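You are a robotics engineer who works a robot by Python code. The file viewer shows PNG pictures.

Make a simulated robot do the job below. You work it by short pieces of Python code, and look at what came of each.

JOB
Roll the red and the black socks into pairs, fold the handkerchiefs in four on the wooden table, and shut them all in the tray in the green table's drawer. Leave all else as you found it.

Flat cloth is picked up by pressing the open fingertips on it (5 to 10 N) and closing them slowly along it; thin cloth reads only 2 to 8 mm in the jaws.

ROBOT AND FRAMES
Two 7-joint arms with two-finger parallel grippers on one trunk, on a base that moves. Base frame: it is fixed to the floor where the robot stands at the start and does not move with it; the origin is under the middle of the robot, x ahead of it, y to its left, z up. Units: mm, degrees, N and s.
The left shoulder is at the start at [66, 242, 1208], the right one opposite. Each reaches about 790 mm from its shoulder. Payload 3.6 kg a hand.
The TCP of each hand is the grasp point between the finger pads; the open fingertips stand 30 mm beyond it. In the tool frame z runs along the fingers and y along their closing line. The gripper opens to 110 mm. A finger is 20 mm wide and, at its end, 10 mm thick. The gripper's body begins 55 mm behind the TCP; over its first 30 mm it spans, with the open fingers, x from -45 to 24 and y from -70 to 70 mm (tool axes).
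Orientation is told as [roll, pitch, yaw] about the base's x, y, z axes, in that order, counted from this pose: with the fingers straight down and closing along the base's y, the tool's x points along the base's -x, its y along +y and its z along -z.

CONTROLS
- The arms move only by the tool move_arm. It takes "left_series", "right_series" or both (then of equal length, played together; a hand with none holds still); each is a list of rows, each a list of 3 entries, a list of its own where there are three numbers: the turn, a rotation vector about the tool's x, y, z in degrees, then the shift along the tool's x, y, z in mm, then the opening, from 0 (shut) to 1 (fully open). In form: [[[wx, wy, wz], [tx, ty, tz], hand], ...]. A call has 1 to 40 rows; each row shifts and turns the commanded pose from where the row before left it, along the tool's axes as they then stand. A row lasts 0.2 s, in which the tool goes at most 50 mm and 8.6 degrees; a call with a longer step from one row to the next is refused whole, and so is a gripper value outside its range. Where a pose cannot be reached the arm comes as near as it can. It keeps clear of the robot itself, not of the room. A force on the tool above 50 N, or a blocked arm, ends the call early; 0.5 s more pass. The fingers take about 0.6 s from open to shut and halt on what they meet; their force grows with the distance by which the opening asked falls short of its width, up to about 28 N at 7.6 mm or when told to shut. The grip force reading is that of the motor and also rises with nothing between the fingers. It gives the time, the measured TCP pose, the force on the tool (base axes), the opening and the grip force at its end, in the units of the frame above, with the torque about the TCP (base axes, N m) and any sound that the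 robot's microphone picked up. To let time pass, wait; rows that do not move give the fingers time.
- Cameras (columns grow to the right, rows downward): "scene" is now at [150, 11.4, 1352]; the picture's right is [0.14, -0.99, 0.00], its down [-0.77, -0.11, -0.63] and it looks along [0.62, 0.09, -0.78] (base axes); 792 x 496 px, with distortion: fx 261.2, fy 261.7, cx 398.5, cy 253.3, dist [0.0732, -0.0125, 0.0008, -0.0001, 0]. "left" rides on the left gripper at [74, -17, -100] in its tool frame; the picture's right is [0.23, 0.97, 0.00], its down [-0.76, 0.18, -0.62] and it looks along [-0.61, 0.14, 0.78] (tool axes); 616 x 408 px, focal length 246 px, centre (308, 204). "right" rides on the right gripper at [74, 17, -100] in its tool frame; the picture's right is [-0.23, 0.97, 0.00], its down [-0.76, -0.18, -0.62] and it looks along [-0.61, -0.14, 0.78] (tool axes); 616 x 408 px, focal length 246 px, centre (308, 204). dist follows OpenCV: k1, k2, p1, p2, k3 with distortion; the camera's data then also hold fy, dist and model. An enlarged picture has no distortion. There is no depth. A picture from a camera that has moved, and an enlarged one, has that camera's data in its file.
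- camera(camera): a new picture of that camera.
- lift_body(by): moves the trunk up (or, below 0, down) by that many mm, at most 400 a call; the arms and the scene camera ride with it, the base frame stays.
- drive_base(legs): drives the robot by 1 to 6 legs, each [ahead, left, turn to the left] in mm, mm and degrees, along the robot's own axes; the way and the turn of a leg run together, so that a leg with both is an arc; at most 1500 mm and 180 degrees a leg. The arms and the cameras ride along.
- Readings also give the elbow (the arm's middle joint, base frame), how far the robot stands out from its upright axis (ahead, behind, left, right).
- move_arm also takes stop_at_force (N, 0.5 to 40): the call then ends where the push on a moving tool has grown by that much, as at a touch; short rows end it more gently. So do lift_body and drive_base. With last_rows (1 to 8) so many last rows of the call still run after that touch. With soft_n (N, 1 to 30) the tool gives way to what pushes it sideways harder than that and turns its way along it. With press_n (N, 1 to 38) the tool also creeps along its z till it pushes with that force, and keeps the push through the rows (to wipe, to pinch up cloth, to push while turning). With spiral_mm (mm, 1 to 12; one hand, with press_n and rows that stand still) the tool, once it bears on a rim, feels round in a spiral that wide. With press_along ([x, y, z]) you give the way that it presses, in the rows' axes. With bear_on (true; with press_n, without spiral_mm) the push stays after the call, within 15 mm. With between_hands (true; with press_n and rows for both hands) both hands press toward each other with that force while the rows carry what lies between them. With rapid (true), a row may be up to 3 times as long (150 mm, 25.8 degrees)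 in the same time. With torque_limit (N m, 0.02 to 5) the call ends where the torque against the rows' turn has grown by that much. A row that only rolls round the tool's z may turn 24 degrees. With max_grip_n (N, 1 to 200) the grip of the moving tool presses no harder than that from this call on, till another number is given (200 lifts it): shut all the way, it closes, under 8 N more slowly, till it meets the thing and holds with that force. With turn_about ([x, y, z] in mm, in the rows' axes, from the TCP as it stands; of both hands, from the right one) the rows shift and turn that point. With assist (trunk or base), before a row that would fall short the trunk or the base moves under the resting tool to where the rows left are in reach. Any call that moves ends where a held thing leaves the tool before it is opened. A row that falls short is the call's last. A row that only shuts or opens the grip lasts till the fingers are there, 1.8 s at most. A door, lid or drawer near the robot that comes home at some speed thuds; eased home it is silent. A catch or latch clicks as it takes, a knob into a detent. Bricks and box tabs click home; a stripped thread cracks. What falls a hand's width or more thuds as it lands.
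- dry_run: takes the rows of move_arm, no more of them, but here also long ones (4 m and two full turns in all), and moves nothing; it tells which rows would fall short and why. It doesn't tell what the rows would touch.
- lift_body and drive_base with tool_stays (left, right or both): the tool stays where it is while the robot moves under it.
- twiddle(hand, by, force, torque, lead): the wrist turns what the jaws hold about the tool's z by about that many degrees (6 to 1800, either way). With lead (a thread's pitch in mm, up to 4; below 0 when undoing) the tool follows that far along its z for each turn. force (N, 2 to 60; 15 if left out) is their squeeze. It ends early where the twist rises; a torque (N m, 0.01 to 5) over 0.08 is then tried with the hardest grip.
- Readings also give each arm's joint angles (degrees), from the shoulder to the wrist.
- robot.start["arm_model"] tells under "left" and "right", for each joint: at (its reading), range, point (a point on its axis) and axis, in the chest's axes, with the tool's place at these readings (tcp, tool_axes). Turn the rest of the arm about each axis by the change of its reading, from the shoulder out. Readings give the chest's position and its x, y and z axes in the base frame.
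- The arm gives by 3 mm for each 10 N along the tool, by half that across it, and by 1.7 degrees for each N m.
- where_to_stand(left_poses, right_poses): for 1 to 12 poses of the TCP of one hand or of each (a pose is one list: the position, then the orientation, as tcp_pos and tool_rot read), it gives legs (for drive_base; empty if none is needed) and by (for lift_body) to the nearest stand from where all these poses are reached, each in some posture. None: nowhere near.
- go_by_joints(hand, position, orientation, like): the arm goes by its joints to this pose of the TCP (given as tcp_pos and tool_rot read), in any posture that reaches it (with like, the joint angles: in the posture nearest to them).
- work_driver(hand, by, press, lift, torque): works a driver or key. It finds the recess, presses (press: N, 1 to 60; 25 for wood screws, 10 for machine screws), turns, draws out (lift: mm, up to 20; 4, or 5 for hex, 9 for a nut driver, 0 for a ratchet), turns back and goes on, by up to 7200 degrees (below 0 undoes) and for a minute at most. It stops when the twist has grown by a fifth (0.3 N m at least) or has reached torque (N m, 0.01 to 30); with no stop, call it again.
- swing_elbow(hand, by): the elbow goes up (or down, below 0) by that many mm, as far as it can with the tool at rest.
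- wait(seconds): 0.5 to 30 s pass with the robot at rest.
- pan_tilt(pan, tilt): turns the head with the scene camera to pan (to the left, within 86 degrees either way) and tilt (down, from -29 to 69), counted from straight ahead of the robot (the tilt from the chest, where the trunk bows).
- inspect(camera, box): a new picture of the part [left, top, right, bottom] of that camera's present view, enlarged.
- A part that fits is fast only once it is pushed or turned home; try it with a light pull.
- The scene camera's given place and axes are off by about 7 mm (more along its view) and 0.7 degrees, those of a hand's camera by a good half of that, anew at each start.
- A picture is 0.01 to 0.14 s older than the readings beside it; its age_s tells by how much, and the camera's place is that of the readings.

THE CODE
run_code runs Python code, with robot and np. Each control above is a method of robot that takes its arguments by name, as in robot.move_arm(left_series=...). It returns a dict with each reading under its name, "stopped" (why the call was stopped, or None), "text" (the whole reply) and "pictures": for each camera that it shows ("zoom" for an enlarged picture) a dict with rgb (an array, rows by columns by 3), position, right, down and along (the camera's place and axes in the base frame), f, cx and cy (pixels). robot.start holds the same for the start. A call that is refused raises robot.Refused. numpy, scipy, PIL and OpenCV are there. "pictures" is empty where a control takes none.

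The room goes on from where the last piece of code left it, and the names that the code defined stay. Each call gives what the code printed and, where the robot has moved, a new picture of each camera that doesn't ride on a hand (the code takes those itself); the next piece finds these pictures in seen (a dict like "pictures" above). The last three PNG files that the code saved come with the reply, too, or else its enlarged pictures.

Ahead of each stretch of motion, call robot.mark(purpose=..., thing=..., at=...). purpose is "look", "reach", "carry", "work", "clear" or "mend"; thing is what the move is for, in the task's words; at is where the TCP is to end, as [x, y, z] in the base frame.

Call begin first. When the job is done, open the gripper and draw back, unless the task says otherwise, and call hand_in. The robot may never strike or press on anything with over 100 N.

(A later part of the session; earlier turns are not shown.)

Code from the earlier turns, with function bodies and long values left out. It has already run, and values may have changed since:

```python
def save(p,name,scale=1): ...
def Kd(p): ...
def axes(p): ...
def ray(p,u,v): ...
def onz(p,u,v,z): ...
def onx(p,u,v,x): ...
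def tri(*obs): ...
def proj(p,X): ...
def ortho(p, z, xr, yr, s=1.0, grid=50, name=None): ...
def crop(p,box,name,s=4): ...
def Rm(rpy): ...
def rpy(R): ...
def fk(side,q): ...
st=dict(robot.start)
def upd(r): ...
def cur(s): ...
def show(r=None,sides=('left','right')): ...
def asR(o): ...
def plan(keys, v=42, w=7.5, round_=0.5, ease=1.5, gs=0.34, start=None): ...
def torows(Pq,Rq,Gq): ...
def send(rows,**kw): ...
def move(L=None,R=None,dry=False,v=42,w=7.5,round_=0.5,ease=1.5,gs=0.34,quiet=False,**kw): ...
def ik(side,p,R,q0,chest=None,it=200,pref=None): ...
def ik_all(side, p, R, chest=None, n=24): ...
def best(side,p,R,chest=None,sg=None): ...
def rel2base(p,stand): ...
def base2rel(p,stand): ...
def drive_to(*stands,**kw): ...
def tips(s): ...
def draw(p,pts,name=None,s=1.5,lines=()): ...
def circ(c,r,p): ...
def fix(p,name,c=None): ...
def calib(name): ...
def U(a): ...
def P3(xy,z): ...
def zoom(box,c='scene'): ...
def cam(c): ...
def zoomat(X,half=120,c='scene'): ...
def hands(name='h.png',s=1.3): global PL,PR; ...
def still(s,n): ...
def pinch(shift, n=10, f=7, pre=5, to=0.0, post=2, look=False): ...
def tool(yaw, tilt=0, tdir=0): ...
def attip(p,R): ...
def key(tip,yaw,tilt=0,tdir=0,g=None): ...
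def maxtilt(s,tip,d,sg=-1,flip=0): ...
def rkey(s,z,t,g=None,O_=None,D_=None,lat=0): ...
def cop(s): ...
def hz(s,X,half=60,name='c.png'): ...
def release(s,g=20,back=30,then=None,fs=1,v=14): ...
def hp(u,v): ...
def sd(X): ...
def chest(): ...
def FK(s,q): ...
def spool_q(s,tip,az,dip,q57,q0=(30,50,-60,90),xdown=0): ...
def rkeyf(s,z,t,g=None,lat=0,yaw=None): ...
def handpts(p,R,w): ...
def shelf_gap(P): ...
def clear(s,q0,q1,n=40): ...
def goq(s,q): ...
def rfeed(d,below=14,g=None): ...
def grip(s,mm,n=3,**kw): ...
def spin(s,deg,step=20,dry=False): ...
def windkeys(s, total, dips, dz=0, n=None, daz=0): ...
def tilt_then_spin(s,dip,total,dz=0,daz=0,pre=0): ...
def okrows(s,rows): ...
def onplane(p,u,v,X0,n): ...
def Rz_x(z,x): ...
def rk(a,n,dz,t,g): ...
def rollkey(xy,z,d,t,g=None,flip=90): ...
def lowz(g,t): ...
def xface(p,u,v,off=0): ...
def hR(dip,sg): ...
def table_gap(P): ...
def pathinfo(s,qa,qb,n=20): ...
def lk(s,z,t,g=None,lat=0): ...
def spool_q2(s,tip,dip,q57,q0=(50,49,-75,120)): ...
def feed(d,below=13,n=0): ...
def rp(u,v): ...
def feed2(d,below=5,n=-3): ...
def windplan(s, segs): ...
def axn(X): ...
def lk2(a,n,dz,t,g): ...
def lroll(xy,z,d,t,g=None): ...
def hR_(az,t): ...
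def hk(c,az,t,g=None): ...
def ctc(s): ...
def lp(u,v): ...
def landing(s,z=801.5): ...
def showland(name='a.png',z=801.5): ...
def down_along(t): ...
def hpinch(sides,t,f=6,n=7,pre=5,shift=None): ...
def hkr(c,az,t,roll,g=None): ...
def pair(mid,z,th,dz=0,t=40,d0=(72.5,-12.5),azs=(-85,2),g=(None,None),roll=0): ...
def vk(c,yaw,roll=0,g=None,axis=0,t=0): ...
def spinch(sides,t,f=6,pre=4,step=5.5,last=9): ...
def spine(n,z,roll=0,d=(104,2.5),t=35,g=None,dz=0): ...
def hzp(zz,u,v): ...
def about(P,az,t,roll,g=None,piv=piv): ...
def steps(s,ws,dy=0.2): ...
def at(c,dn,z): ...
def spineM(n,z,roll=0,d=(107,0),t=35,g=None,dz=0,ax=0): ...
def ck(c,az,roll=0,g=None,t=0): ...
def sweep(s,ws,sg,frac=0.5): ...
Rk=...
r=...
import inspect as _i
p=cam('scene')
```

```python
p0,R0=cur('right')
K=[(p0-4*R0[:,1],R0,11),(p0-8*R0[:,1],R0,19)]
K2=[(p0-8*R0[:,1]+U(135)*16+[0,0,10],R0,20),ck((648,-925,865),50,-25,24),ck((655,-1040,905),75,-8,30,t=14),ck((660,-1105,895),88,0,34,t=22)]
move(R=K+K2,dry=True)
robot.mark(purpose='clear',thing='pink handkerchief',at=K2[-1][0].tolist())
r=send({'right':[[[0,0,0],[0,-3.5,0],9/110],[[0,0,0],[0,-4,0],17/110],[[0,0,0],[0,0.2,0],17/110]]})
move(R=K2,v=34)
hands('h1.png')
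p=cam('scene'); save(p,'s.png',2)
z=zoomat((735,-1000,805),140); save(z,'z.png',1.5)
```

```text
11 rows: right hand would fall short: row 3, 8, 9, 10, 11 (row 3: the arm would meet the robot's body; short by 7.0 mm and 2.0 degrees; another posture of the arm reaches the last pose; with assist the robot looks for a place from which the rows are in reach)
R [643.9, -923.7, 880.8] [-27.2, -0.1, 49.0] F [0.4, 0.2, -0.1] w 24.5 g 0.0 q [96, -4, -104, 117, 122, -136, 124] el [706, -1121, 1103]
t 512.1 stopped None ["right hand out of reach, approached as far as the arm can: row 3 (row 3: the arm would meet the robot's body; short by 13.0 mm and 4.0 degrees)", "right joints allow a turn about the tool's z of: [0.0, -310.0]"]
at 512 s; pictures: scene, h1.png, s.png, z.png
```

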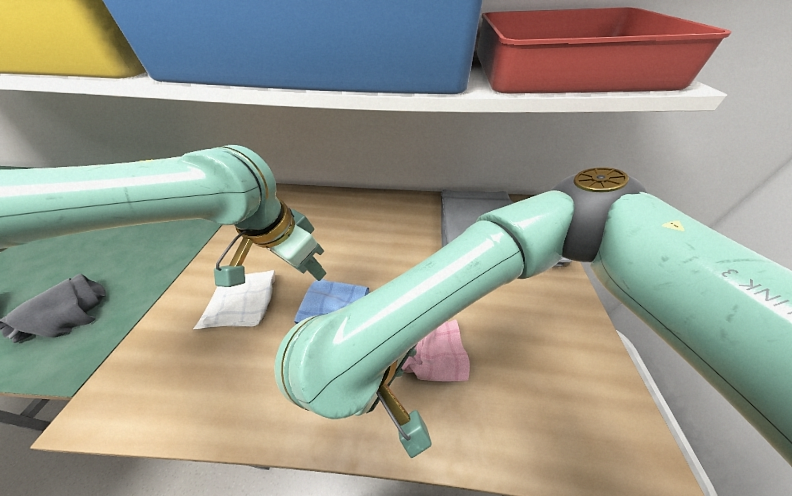

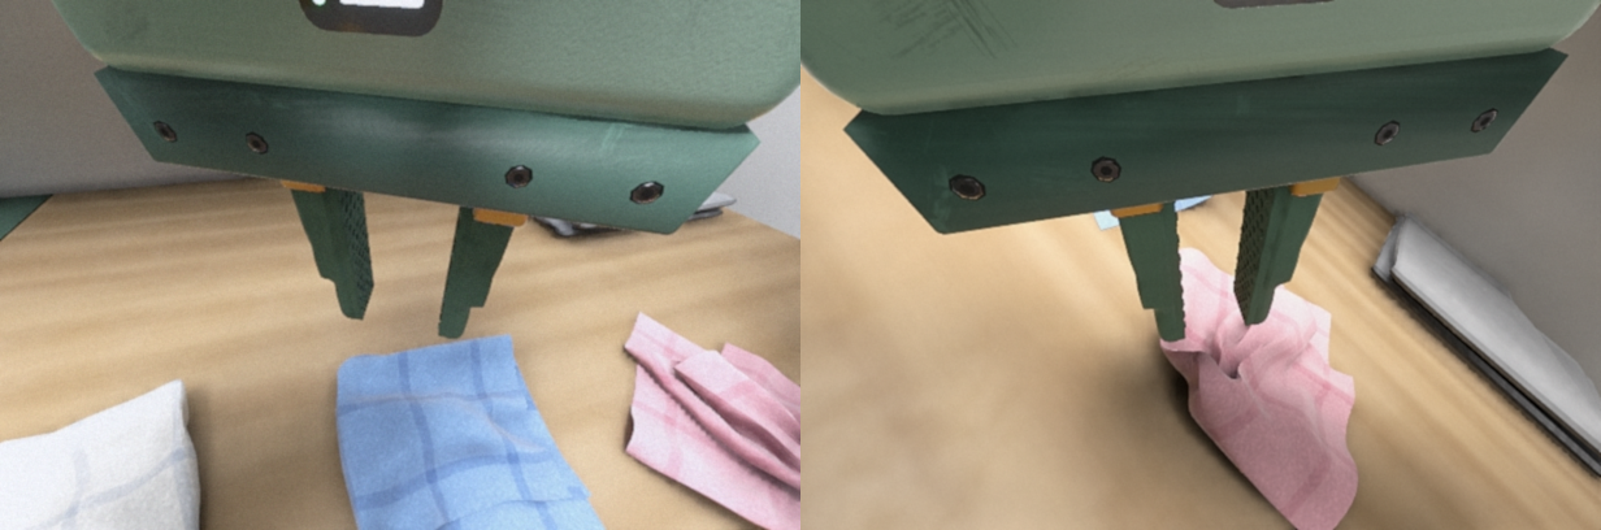

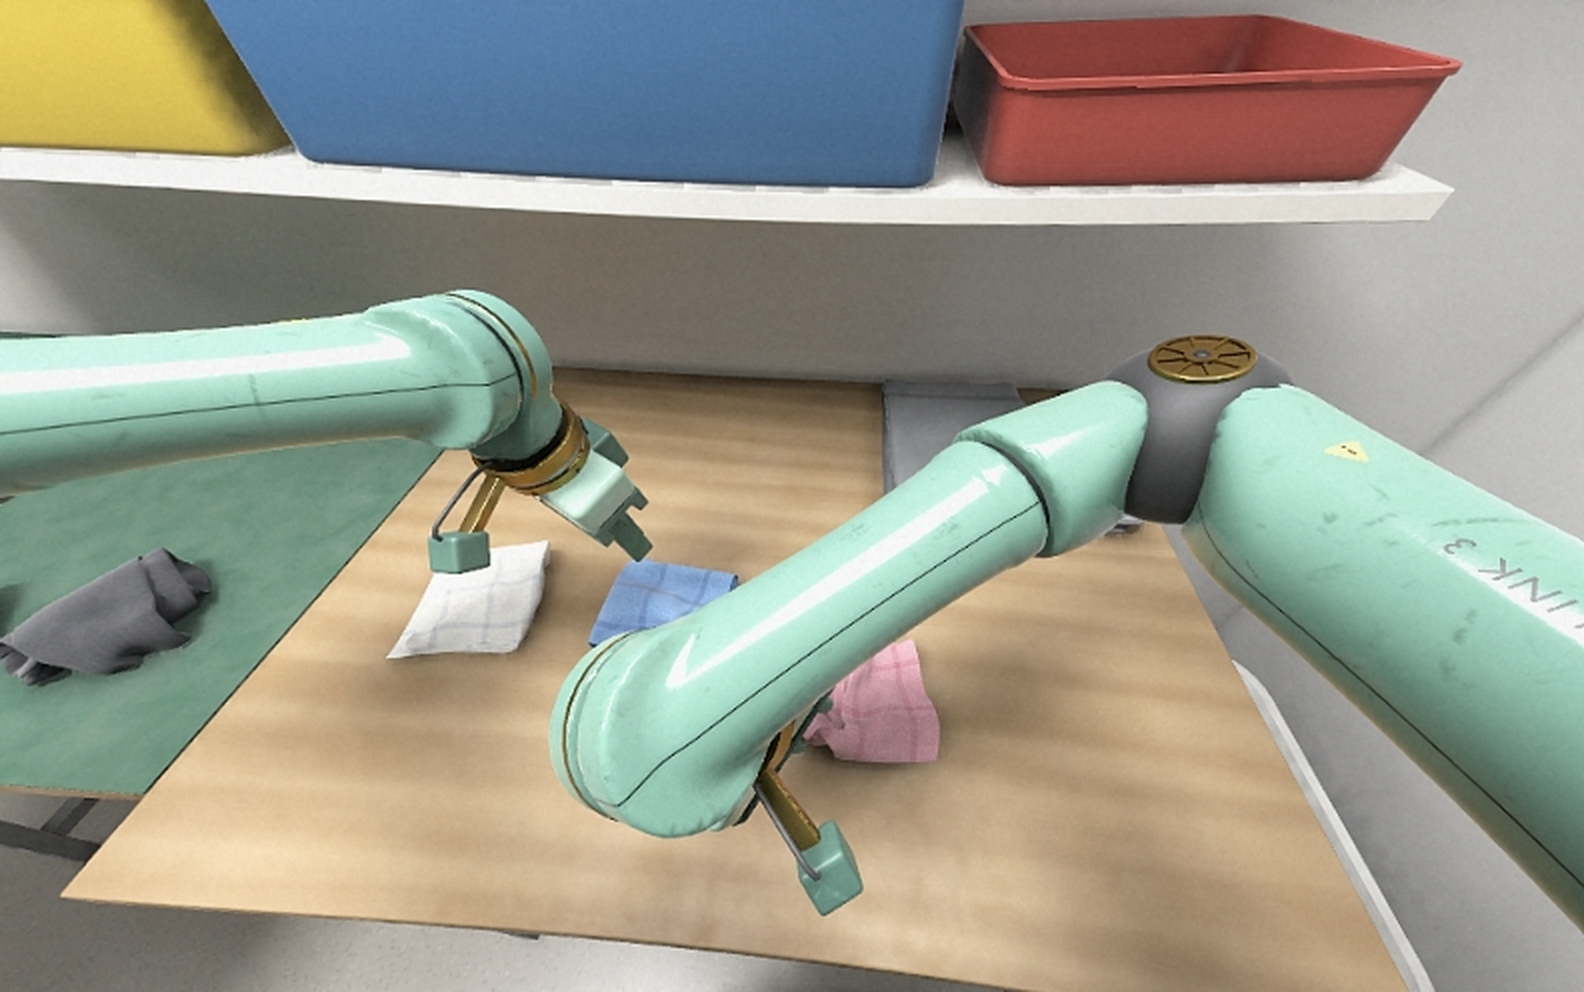

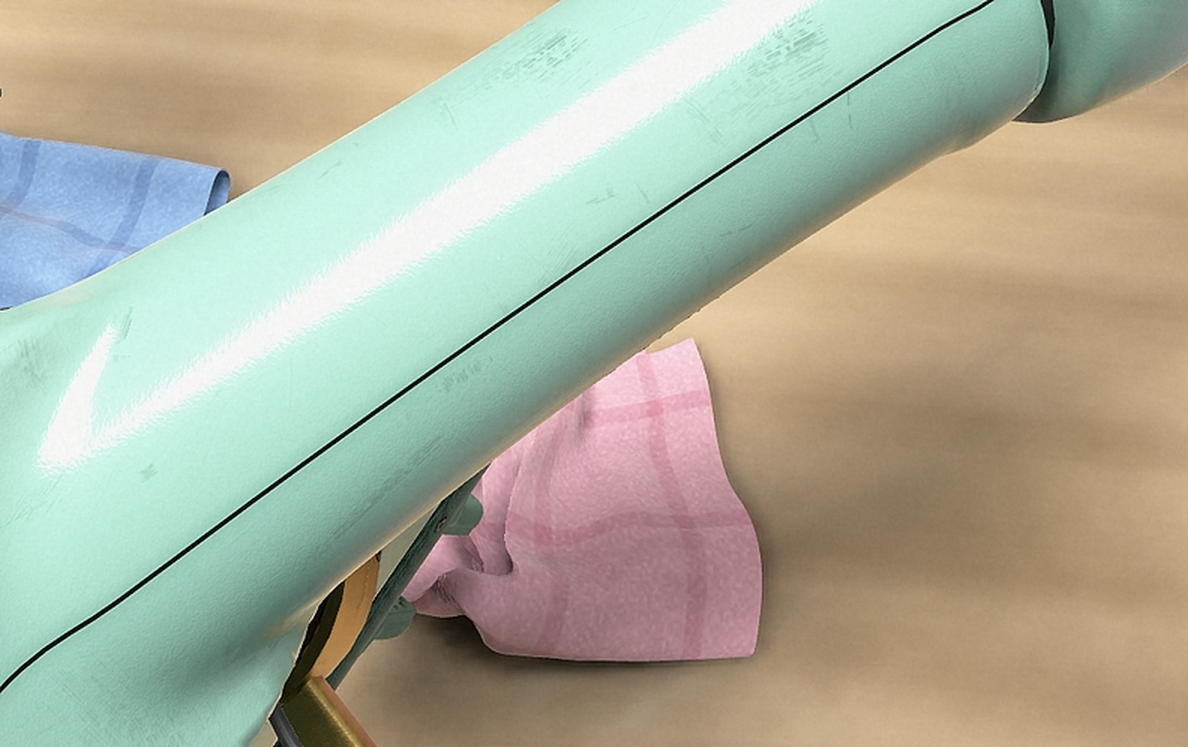

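```python
print(st['robot x, y, heading'],st['chest position'],st['chest axes'])
print([k for k in st.keys()])
cp=np.array(st['chest position']);C=np.array(st['chest axes']).T
def two(l,r,z,roll=0,tl=15,tr=15,g=None,gl=None):
    # spine along y: l,r = xy of the tip centres; roll>0: fingers point away from the robot (+x)
    l=np.array(l,float);r=np.array(r,float);d=r-l;az=np.degrees(np.arctan2(d[1],d[0]))
    return vk((l[0],l[1],z),az,roll,g if gl is None else gl,axis=az,t=tl),vk((r[0],r[1],z),az+180,roll,g,axis=az,t=tr)
a,b=two((672,-950),(672,-1055),805,30)
print(a[1][:,2],b[1][:,2],a[1][:,0],b[1][:,0])
for dx,dy in[(0,0),(-60,-60),(-90,-60)]:
    ch=(cp+[dx,dy,0],C)
    for z,roll,x in[(805,0,672),(935,0,700),(1040,0,700),(811,34,672)]:
        a,b=two((x,-950),(x,-1055),z,roll)
        o=[best(s,k[0],k[1],ch,-1) for s,k in(('left',a),('right',b))]
        print(dx,dy,z,roll,[(np.round(v[0]).astype(int).tolist(),round(v[1])) if v else None for v in o])
```

```text
[308.9, -931.6, -0.1] [379.5, -928.9, 1139.3] [[0.9811, -0.0012, -0.1937], [0.0011, 1.0, -0.0005], [0.1937, 0.0002, 0.9811]]
['stopped', 'text', 'clock', 'left_tcp_pos', 'left_tool_rot', 'left_contact_force', 'left_torque', 'left_width', 'left_grasp_force', 'left_joint angles', 'left_elbow', 'right_tcp_pos', 'right_tool_rot', 'right_contact_force', 'right_torque', 'right_width', 'right_grasp_force', 'right_joint angles', 'right_elbow', 'trunk travel left (down, up)', 'robot x, y, heading', 'stands out', 'chest position', 'chest axes', 'head pan, tilt', 'pictures', 'arm_model', 'taken', "left joints allow a turn about the tool's z of", "right joints allow a turn about the tool's z of", 'left_mean force', 'right_mean force', 'left hand out of reach, approached as far as the arm can', 'stopped in row 7 (left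 hand)', 'stopped in row 5 (right hand)', 'right hand out of reach, approached as far as the arm can']
[ 0.5 -0.3 -0.8] [ 0.5  0.3 -0.8] [ 0.1  1.  -0.2] [ 0.1 -1.  -0.2]
0 0 805 0 [([59, 18, -71, 118, 94, -116, 35], 26), ([62, 49, -73, 131, 96, -98, 17], 13)]
0 0 935 0 [([82, 17, -68, 117, 119, -120, 45], 27), ([85, 48, -69, 130, 124, -108, 25], 14)]
0 0 1040 0 [([112, 20, -79, 112, 135, -102, 37], 29), ([108, 47, -73, 125, 144, -109, 26], 19)]
0 0 811 34 [([32, 14, -69, 132, 42, -126, 23], 12), None]
-60 -60 805 0 [([63, 28, -68, 113, 98, -108, 20], 31), ([63, 33, -68, 115, 99, -106, 17], 29)]
-60 -60 935 0 [([85, 28, -69, 111, 121, -114, 27], 33), ([85, 33, -69, 113, 122, -112, 24], 31)]
-60 -60 1040 0 [([107, 28, -75, 106, 138, -111, 27], 26), ([108, 33, -77, 109, 139, -109, 23], 25)]
-60 -60 811 34 [([45, 29, -69, 132, 50, -109, 20], 12), ([49, 36, -72, 134, 50, -103, 20], 10)]
-90 -60 805 0 [([65, 26, -68, 106, 99, -106, 14], 38), ([65, 31, -68, 108, 100, -105, 11], 36)]
-90 -60 935 0 [([86, 26, -69, 104, 121, -113, 21], 40), ([86, 31, -69, 106, 122, -111, 18], 38)]
-90 -60 1040 0 [([103, 25, -70, 99, 138, -117, 25], 26), ([104, 30, -72, 101, 139, -115, 22], 25)]
-90 -60 811 34 [([52, 30, -72, 127, 52, -103, 19], 17), ([52, 36, -71, 129, 52, -99, 16], 15)]
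at 512 s; pictures: none, as the robot has not moved
```

```python
robot.mark(purpose='reach',thing='pink handkerchief',at=[672,-1100,915])
drive_to((228,-992,0))
a,b=two((672,-905),(672,-1100),885,0,18,18,34)
KL=[vk((690,-870,900),-65,0,34,axis=-65,t=17),a];KR=[ck((620,-1050,885),70,-12,30,t=9),b]
r=move(L=KL,R=KR,dry=True)
if 'every row is in reach' in r['text']:
    move(L=KL,R=KR)
    hands('h1.png')
    p=cam('scene'); save(p,'s.png',2)
    z=zoomat((735,-1000,805),140); save(z,'z.png',1.5)
```

```text
L [714.1, -814.0, 928.3] [0.0, -14.9, -35.0] F [0.0, 0.4, -0.3] w 32.5 g 0.1 q [100, 49, -93, 119, 105, -89, 62] el [543, -529, 1131]
R [564.6, -981.5, 879.8] [-27.2, 0.0, 49.2] F [1.0, 0.1, 0.0] w 24.5 g 0.1 q [96, -4, -104, 117, 122, -136, 124] el [626, -1180, 1103]
t 513.3 stopped None []
[231.1, -989.3, 0.0] [300.7, -987.2, 1139.0]
9 rows: every row is in reach
L [670.8, -896.9, 913.9] [0.2, -17.9, -90.2] F [-0.2, -0.1, -0.1] w 32.5 g 0.1 q [92, 40, -87, 116, 112, -87, 10] el [571, -566, 1097]
R [670.4, -1110.3, 914.3] [-0.1, -18.4, 89.8] F [0.6, -0.1, 0.1] w 33.5 g 0.1 q [60, 36, -48, 118, 117, -124, 20] el [532, -1396, 977]
t 515.6 stopped None ["left joints allow a turn about the tool's z of: [190.0, -200.0]", "right joints allow a turn about the tool's z of: [160.0, -210.0]"]
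at 516 s; pictures: scene, h1.png, s.png, z.png
```

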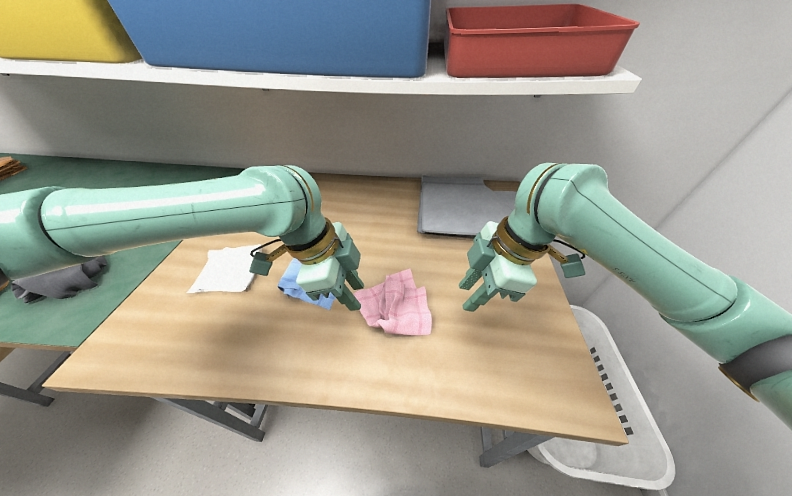

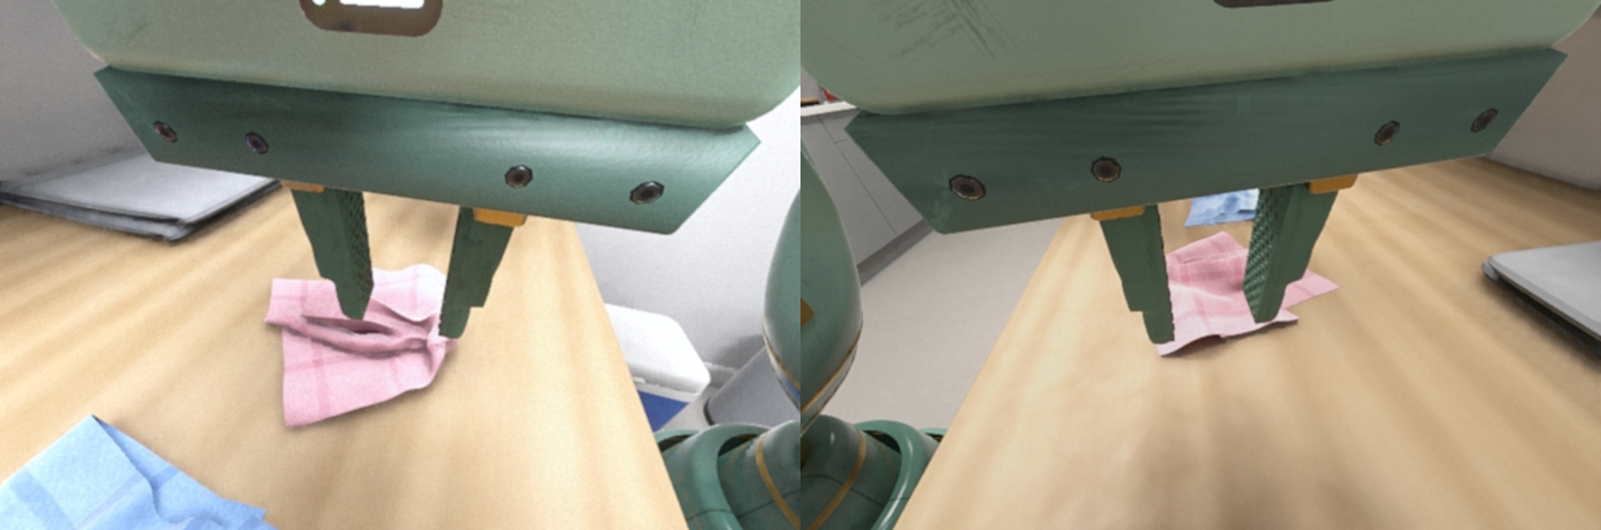

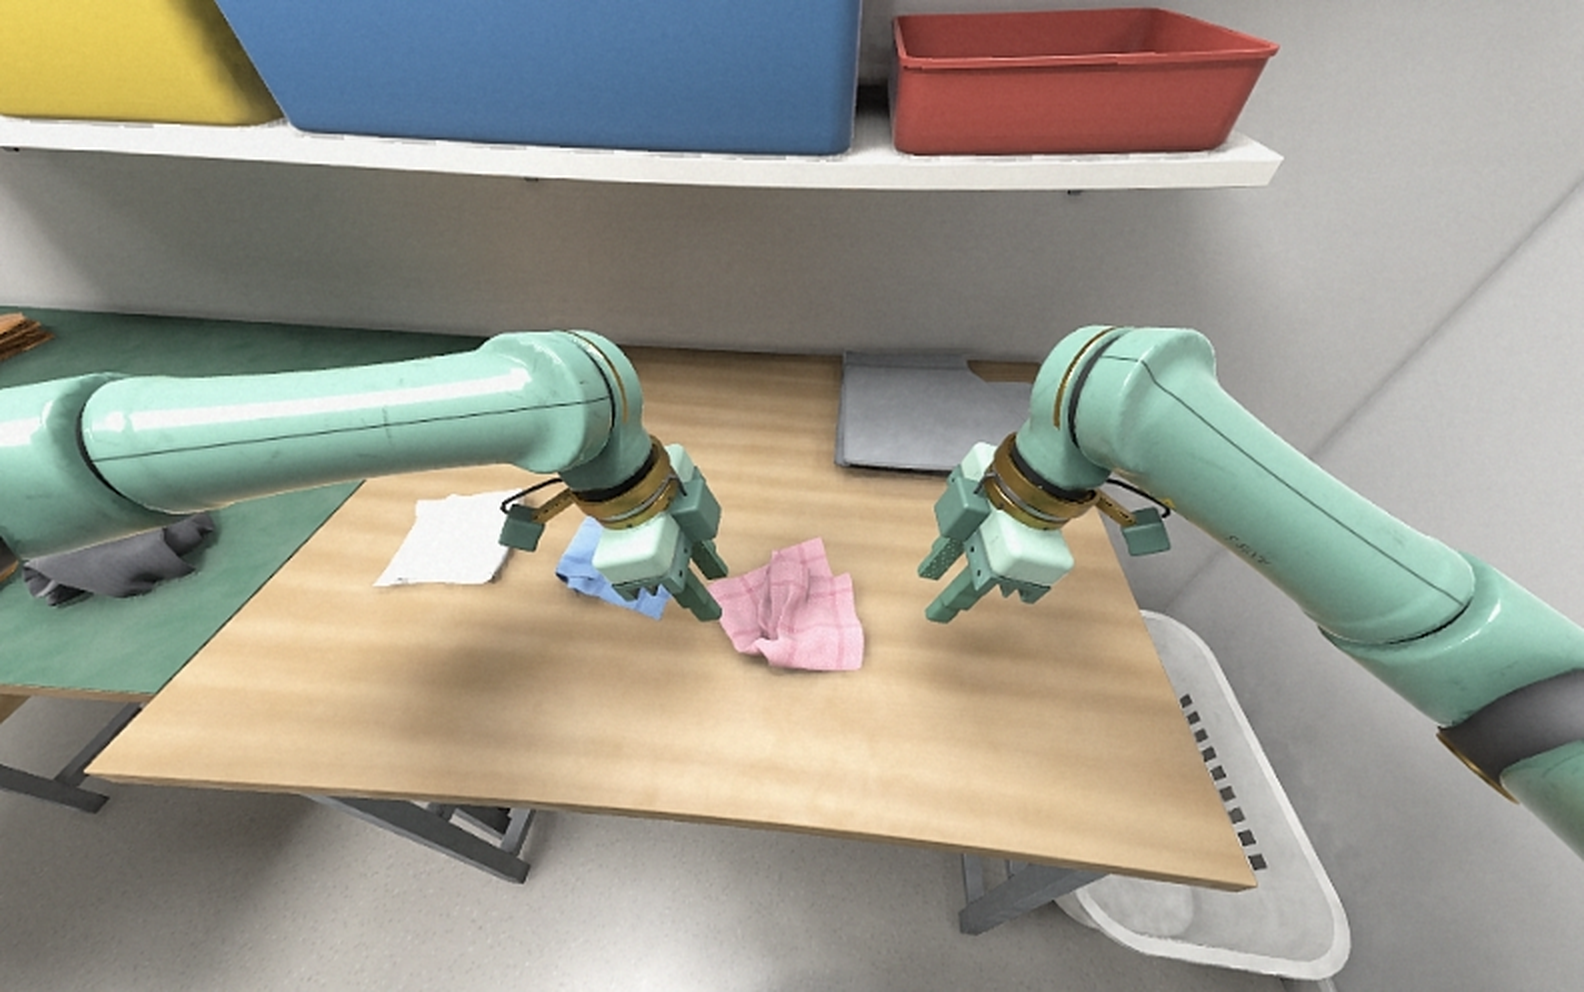

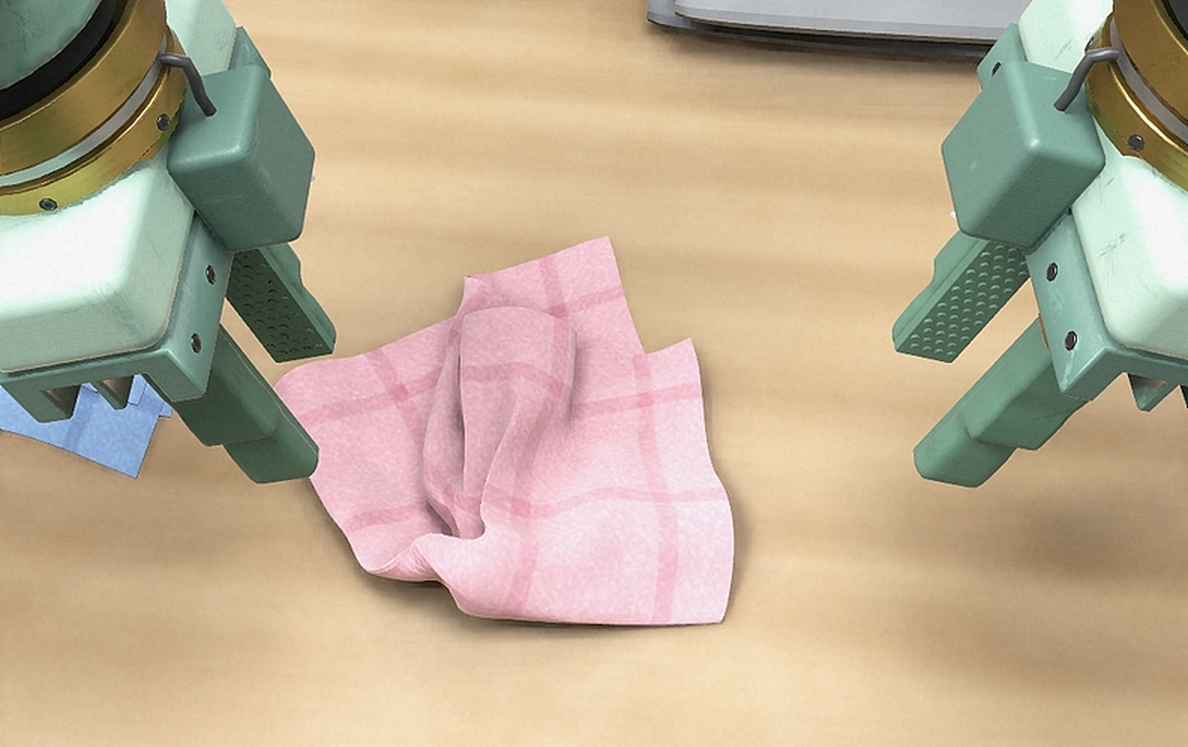

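```python
z=zoomat((735,-985,805),110)
ortho(z,804,(640,840),(-1090,-870),4.5,20,'o.png')
a=hz('left',(735,-985,805),95,'c1.png')
b=hz('right',(735,-1000,805),85,'c2.png')
```

```text
at 516 s; pictures: o.png, c1.png, c2.png
```

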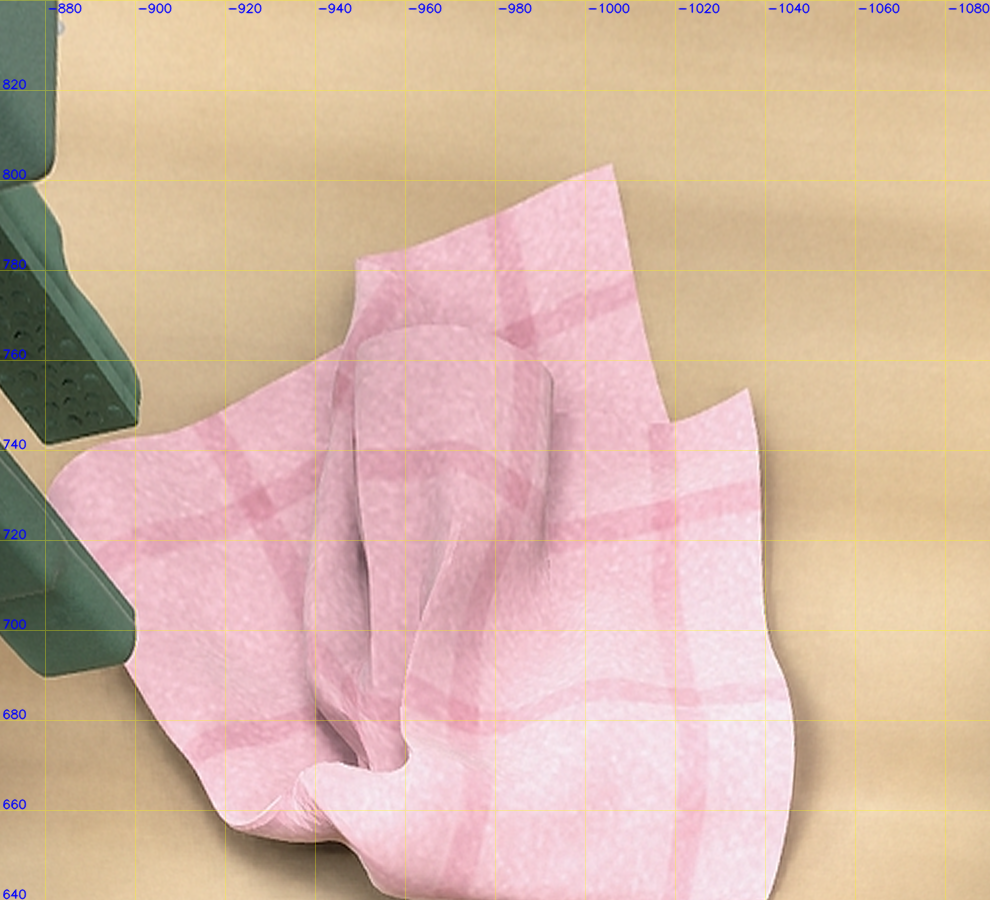

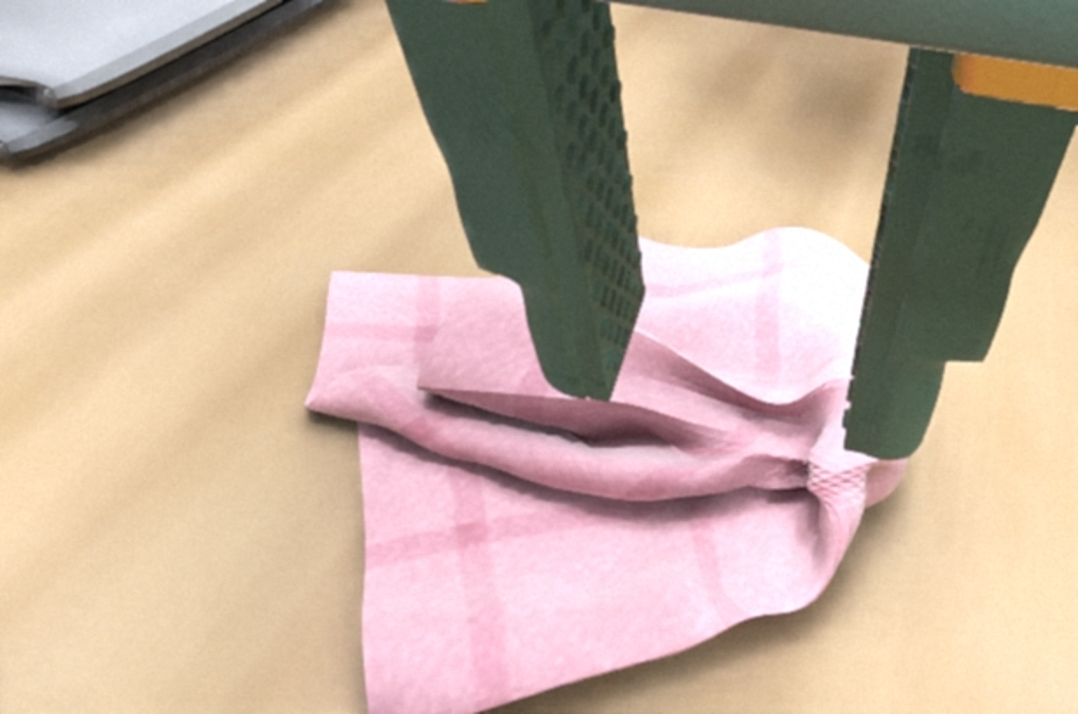

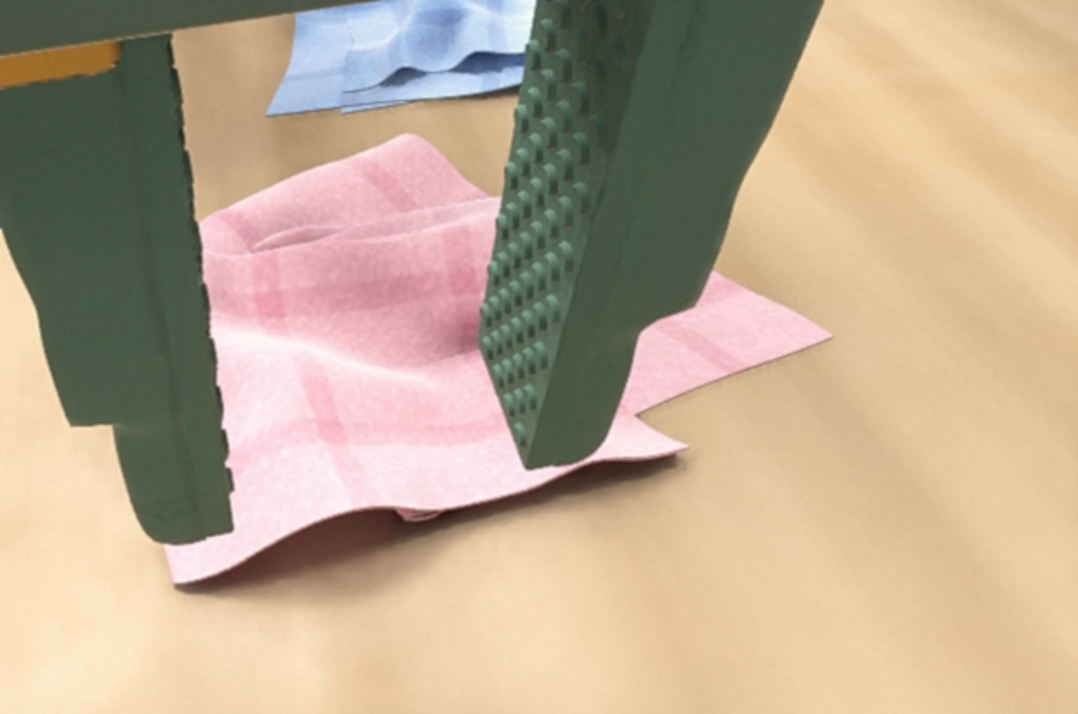

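```python
import linecache
fn=move.__code__.co_filename;print(fn, two.__code__.co_filename, spine.__code__.co_filename, spineM.__code__.co_filename, hk.__code__.co_filename, ck.__code__.co_filename)
pre=fn.rstrip('>0123456789')
ks=[k for k in linecache.cache if k.startswith(pre)]
print(len(ks),ks[-3:])
```

```text
code9 code186 code124 code152 code92 code178
190 ['code187', 'code188', 'code189']
at 516 s; pictures: none, as the robot has not moved
```

```python
KL=[vk((735,-950,880),-150,0,33,t=6),vk((785,-996,838),-209,0,32)]
r=move(L=KL,dry=True,w=8.3)
if 'every row' in r['text']:
    robot.mark(purpose='mend',thing='pink handkerchief',at=KL[-1][0].tolist())
    move(L=KL,w=8.3)
    Zl=zoomat((785,-1000,802),60,'left');ortho(Zl,802,(730,830),(-1060,-940),s=7,grid=10,name='o.png')
    Zr=zoomat((765,-1015,802),60,'right');ortho(Zr,802,(710,830),(-1060,-940),s=7,grid=10,name='o2.png')
    hands('h.png')
```

```text
16 rows: every row is in reach
L [784.8, -995.9, 868.7] [0.1, -0.2, 151.2] F [0.2, 0.0, -0.1] w 32.5 g 0.0 q [84, 3, -77, 66, 108, -115, -110] el [619, -759, 1051]
t 519.9 stopped None ["left joints allow a turn about the tool's z of: [60.0, -310.0]"]
at 520 s; pictures: scene, o.png, o2.png, h.png
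```

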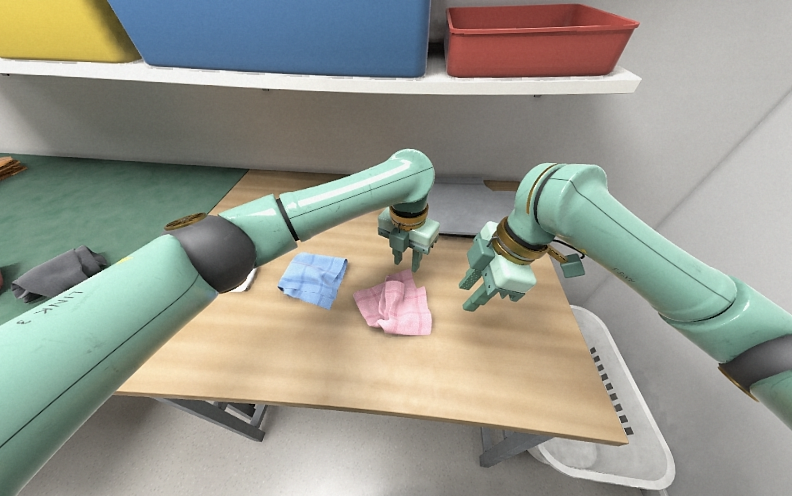

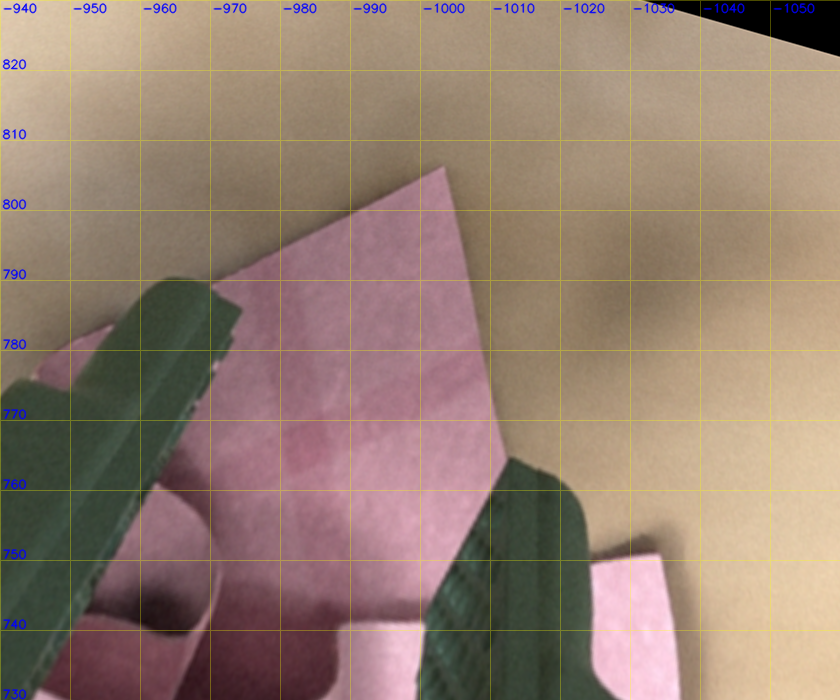

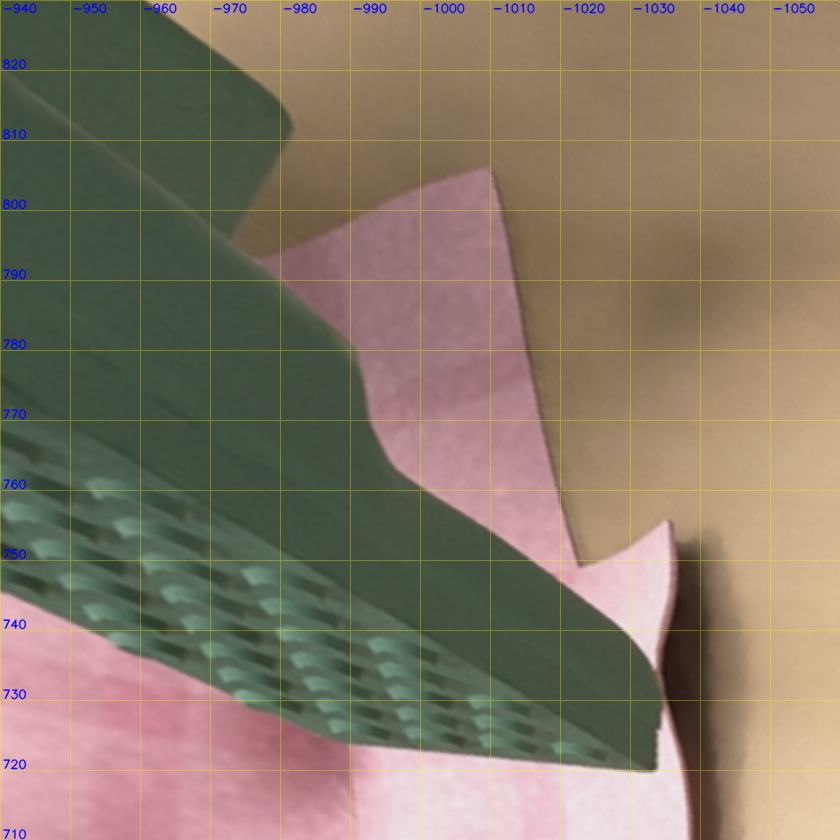

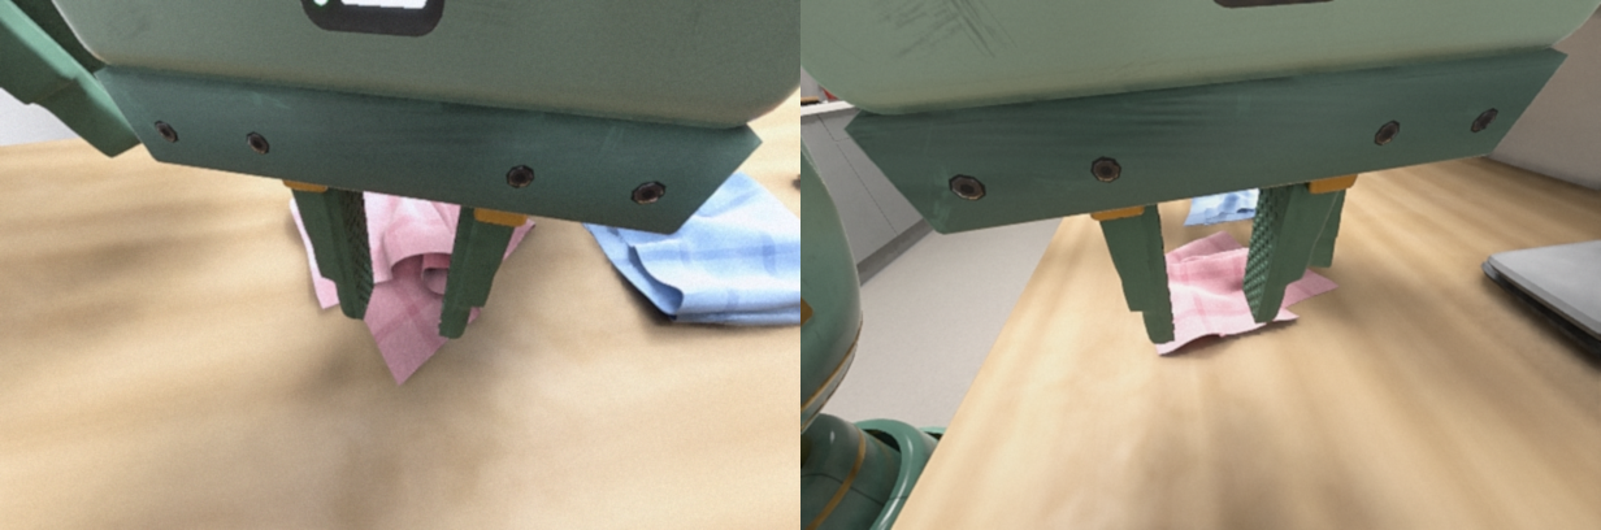

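```python
KL=[vk((787,-994,812),-207,0,29),vk((787,-994,803.5),-207,0,29)]
robot.mark(purpose='mend',thing='pink handkerchief',at=KL[-1][0].tolist())
move(L=KL,v=[16,8])
r=send({'left':still('left',3)+steps('left',[25,21,17,13,9,5,0,0,0])},press_n=7);show(r,('left',))
Zl=hz('left',(790,-995,803),35,'l.png')
```

```text
L [787.0, -993.5, 833.7] [-0.1, 0.0, 152.9] F [-0.1, -0.2, -0.4] w 29.5 g 0.0 q [81, 2, -77, 64, 102, -111, -113] el [613, -762, 1032]
t 521.3 stopped None ["left joints allow a turn about the tool's z of: [60.0, -310.0]"]
L [787.3, -993.9, 833.0] [0.1, 0.1, 153.0] F [0.5, 0.7, 7.2] w 2.0 g 28.0 q [80, 2, -77, 63, 102, -110, -113] el [613, -762, 1031]
t 524.0 stopped None ["left joints allow a turn about the tool's z of: [60.0, -310.0]"]
at 524 s; pictures: scene, l.png
```

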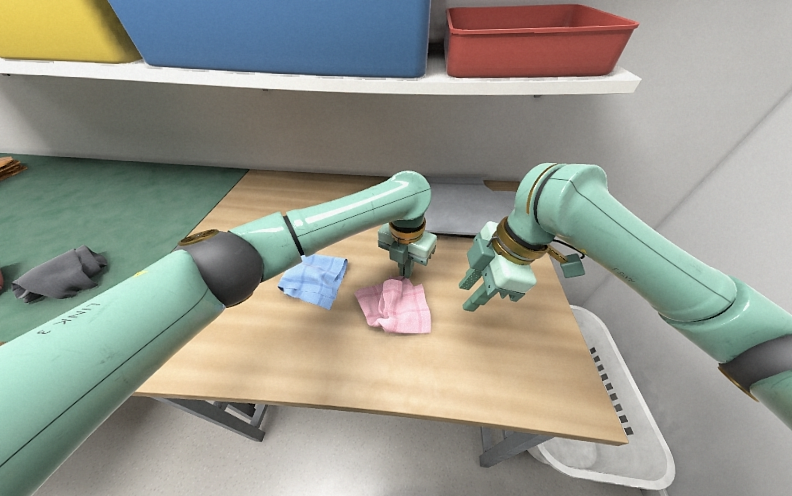

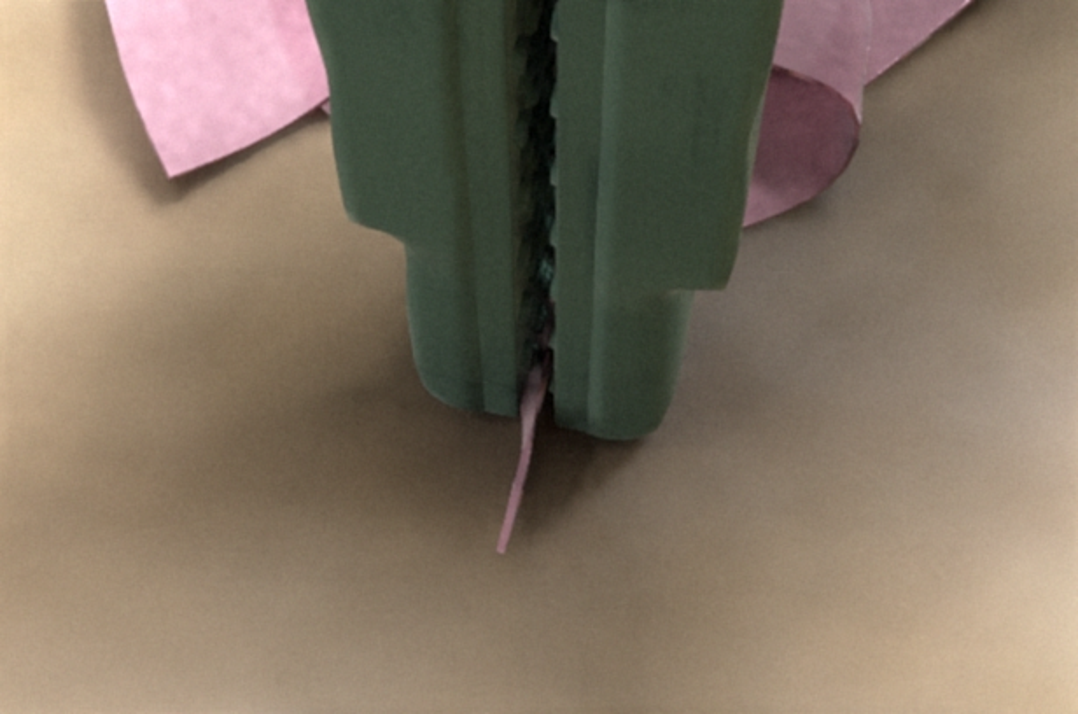

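```python
KL=[vk((783,-985,822),-185,0,t=5),vk((777,-968,836),-135,0,t=22),vk((772,-958,840),-90,0,t=36)]
KR=[vk((680,-1098,882),86,0,33,t=18),vk((705,-1075,866),72,0,32,t=15),vk((736,-1026,836),57,0,31,t=10)]
r=move(L=KL,R=KR,dry=True,w=8.3)
if 'every row' in r['text']:
    robot.mark(purpose='mend',thing='pink handkerchief',at=KR[-1][0].tolist())
    move(L=KL,R=KR,w=8.3)
    Zr=zoomat((740,-1025,805),55,'right');ortho(Zr,805,(690,800),(-1080,-970),s=7,grid=10,name='o2.png')
    Z=zoomat((735,-1000,805),100);ortho(Z,805,(640,840),(-1090,-870),4,20,'o.png')
    hands('h.png')
```

```text
17 rows: every row is in reach
L [771.9, -940.8, 860.5] [0.3, -36.0, -90.2] F [-0.4, -0.3, -0.5] w 2.0 g 28.4 q [74, 30, -72, 87, 111, -76, -21] el [575, -616, 1014]
R [733.4, -1030.0, 865.7] [-0.2, -9.9, 57.0] F [0.5, -0.2, 0.3] w 30.5 g 0.1 q [67, 18, -61, 98, 99, -123, 51] el [578, -1301, 975]
t 527.8 stopped None ["left joints allow a turn about the tool's z of: [150.0, -230.0]", "right joints allow a turn about the tool's z of: [120.0, -230.0]"]
at 528 s; pictures: scene, o2.png, o.png, h.png
```

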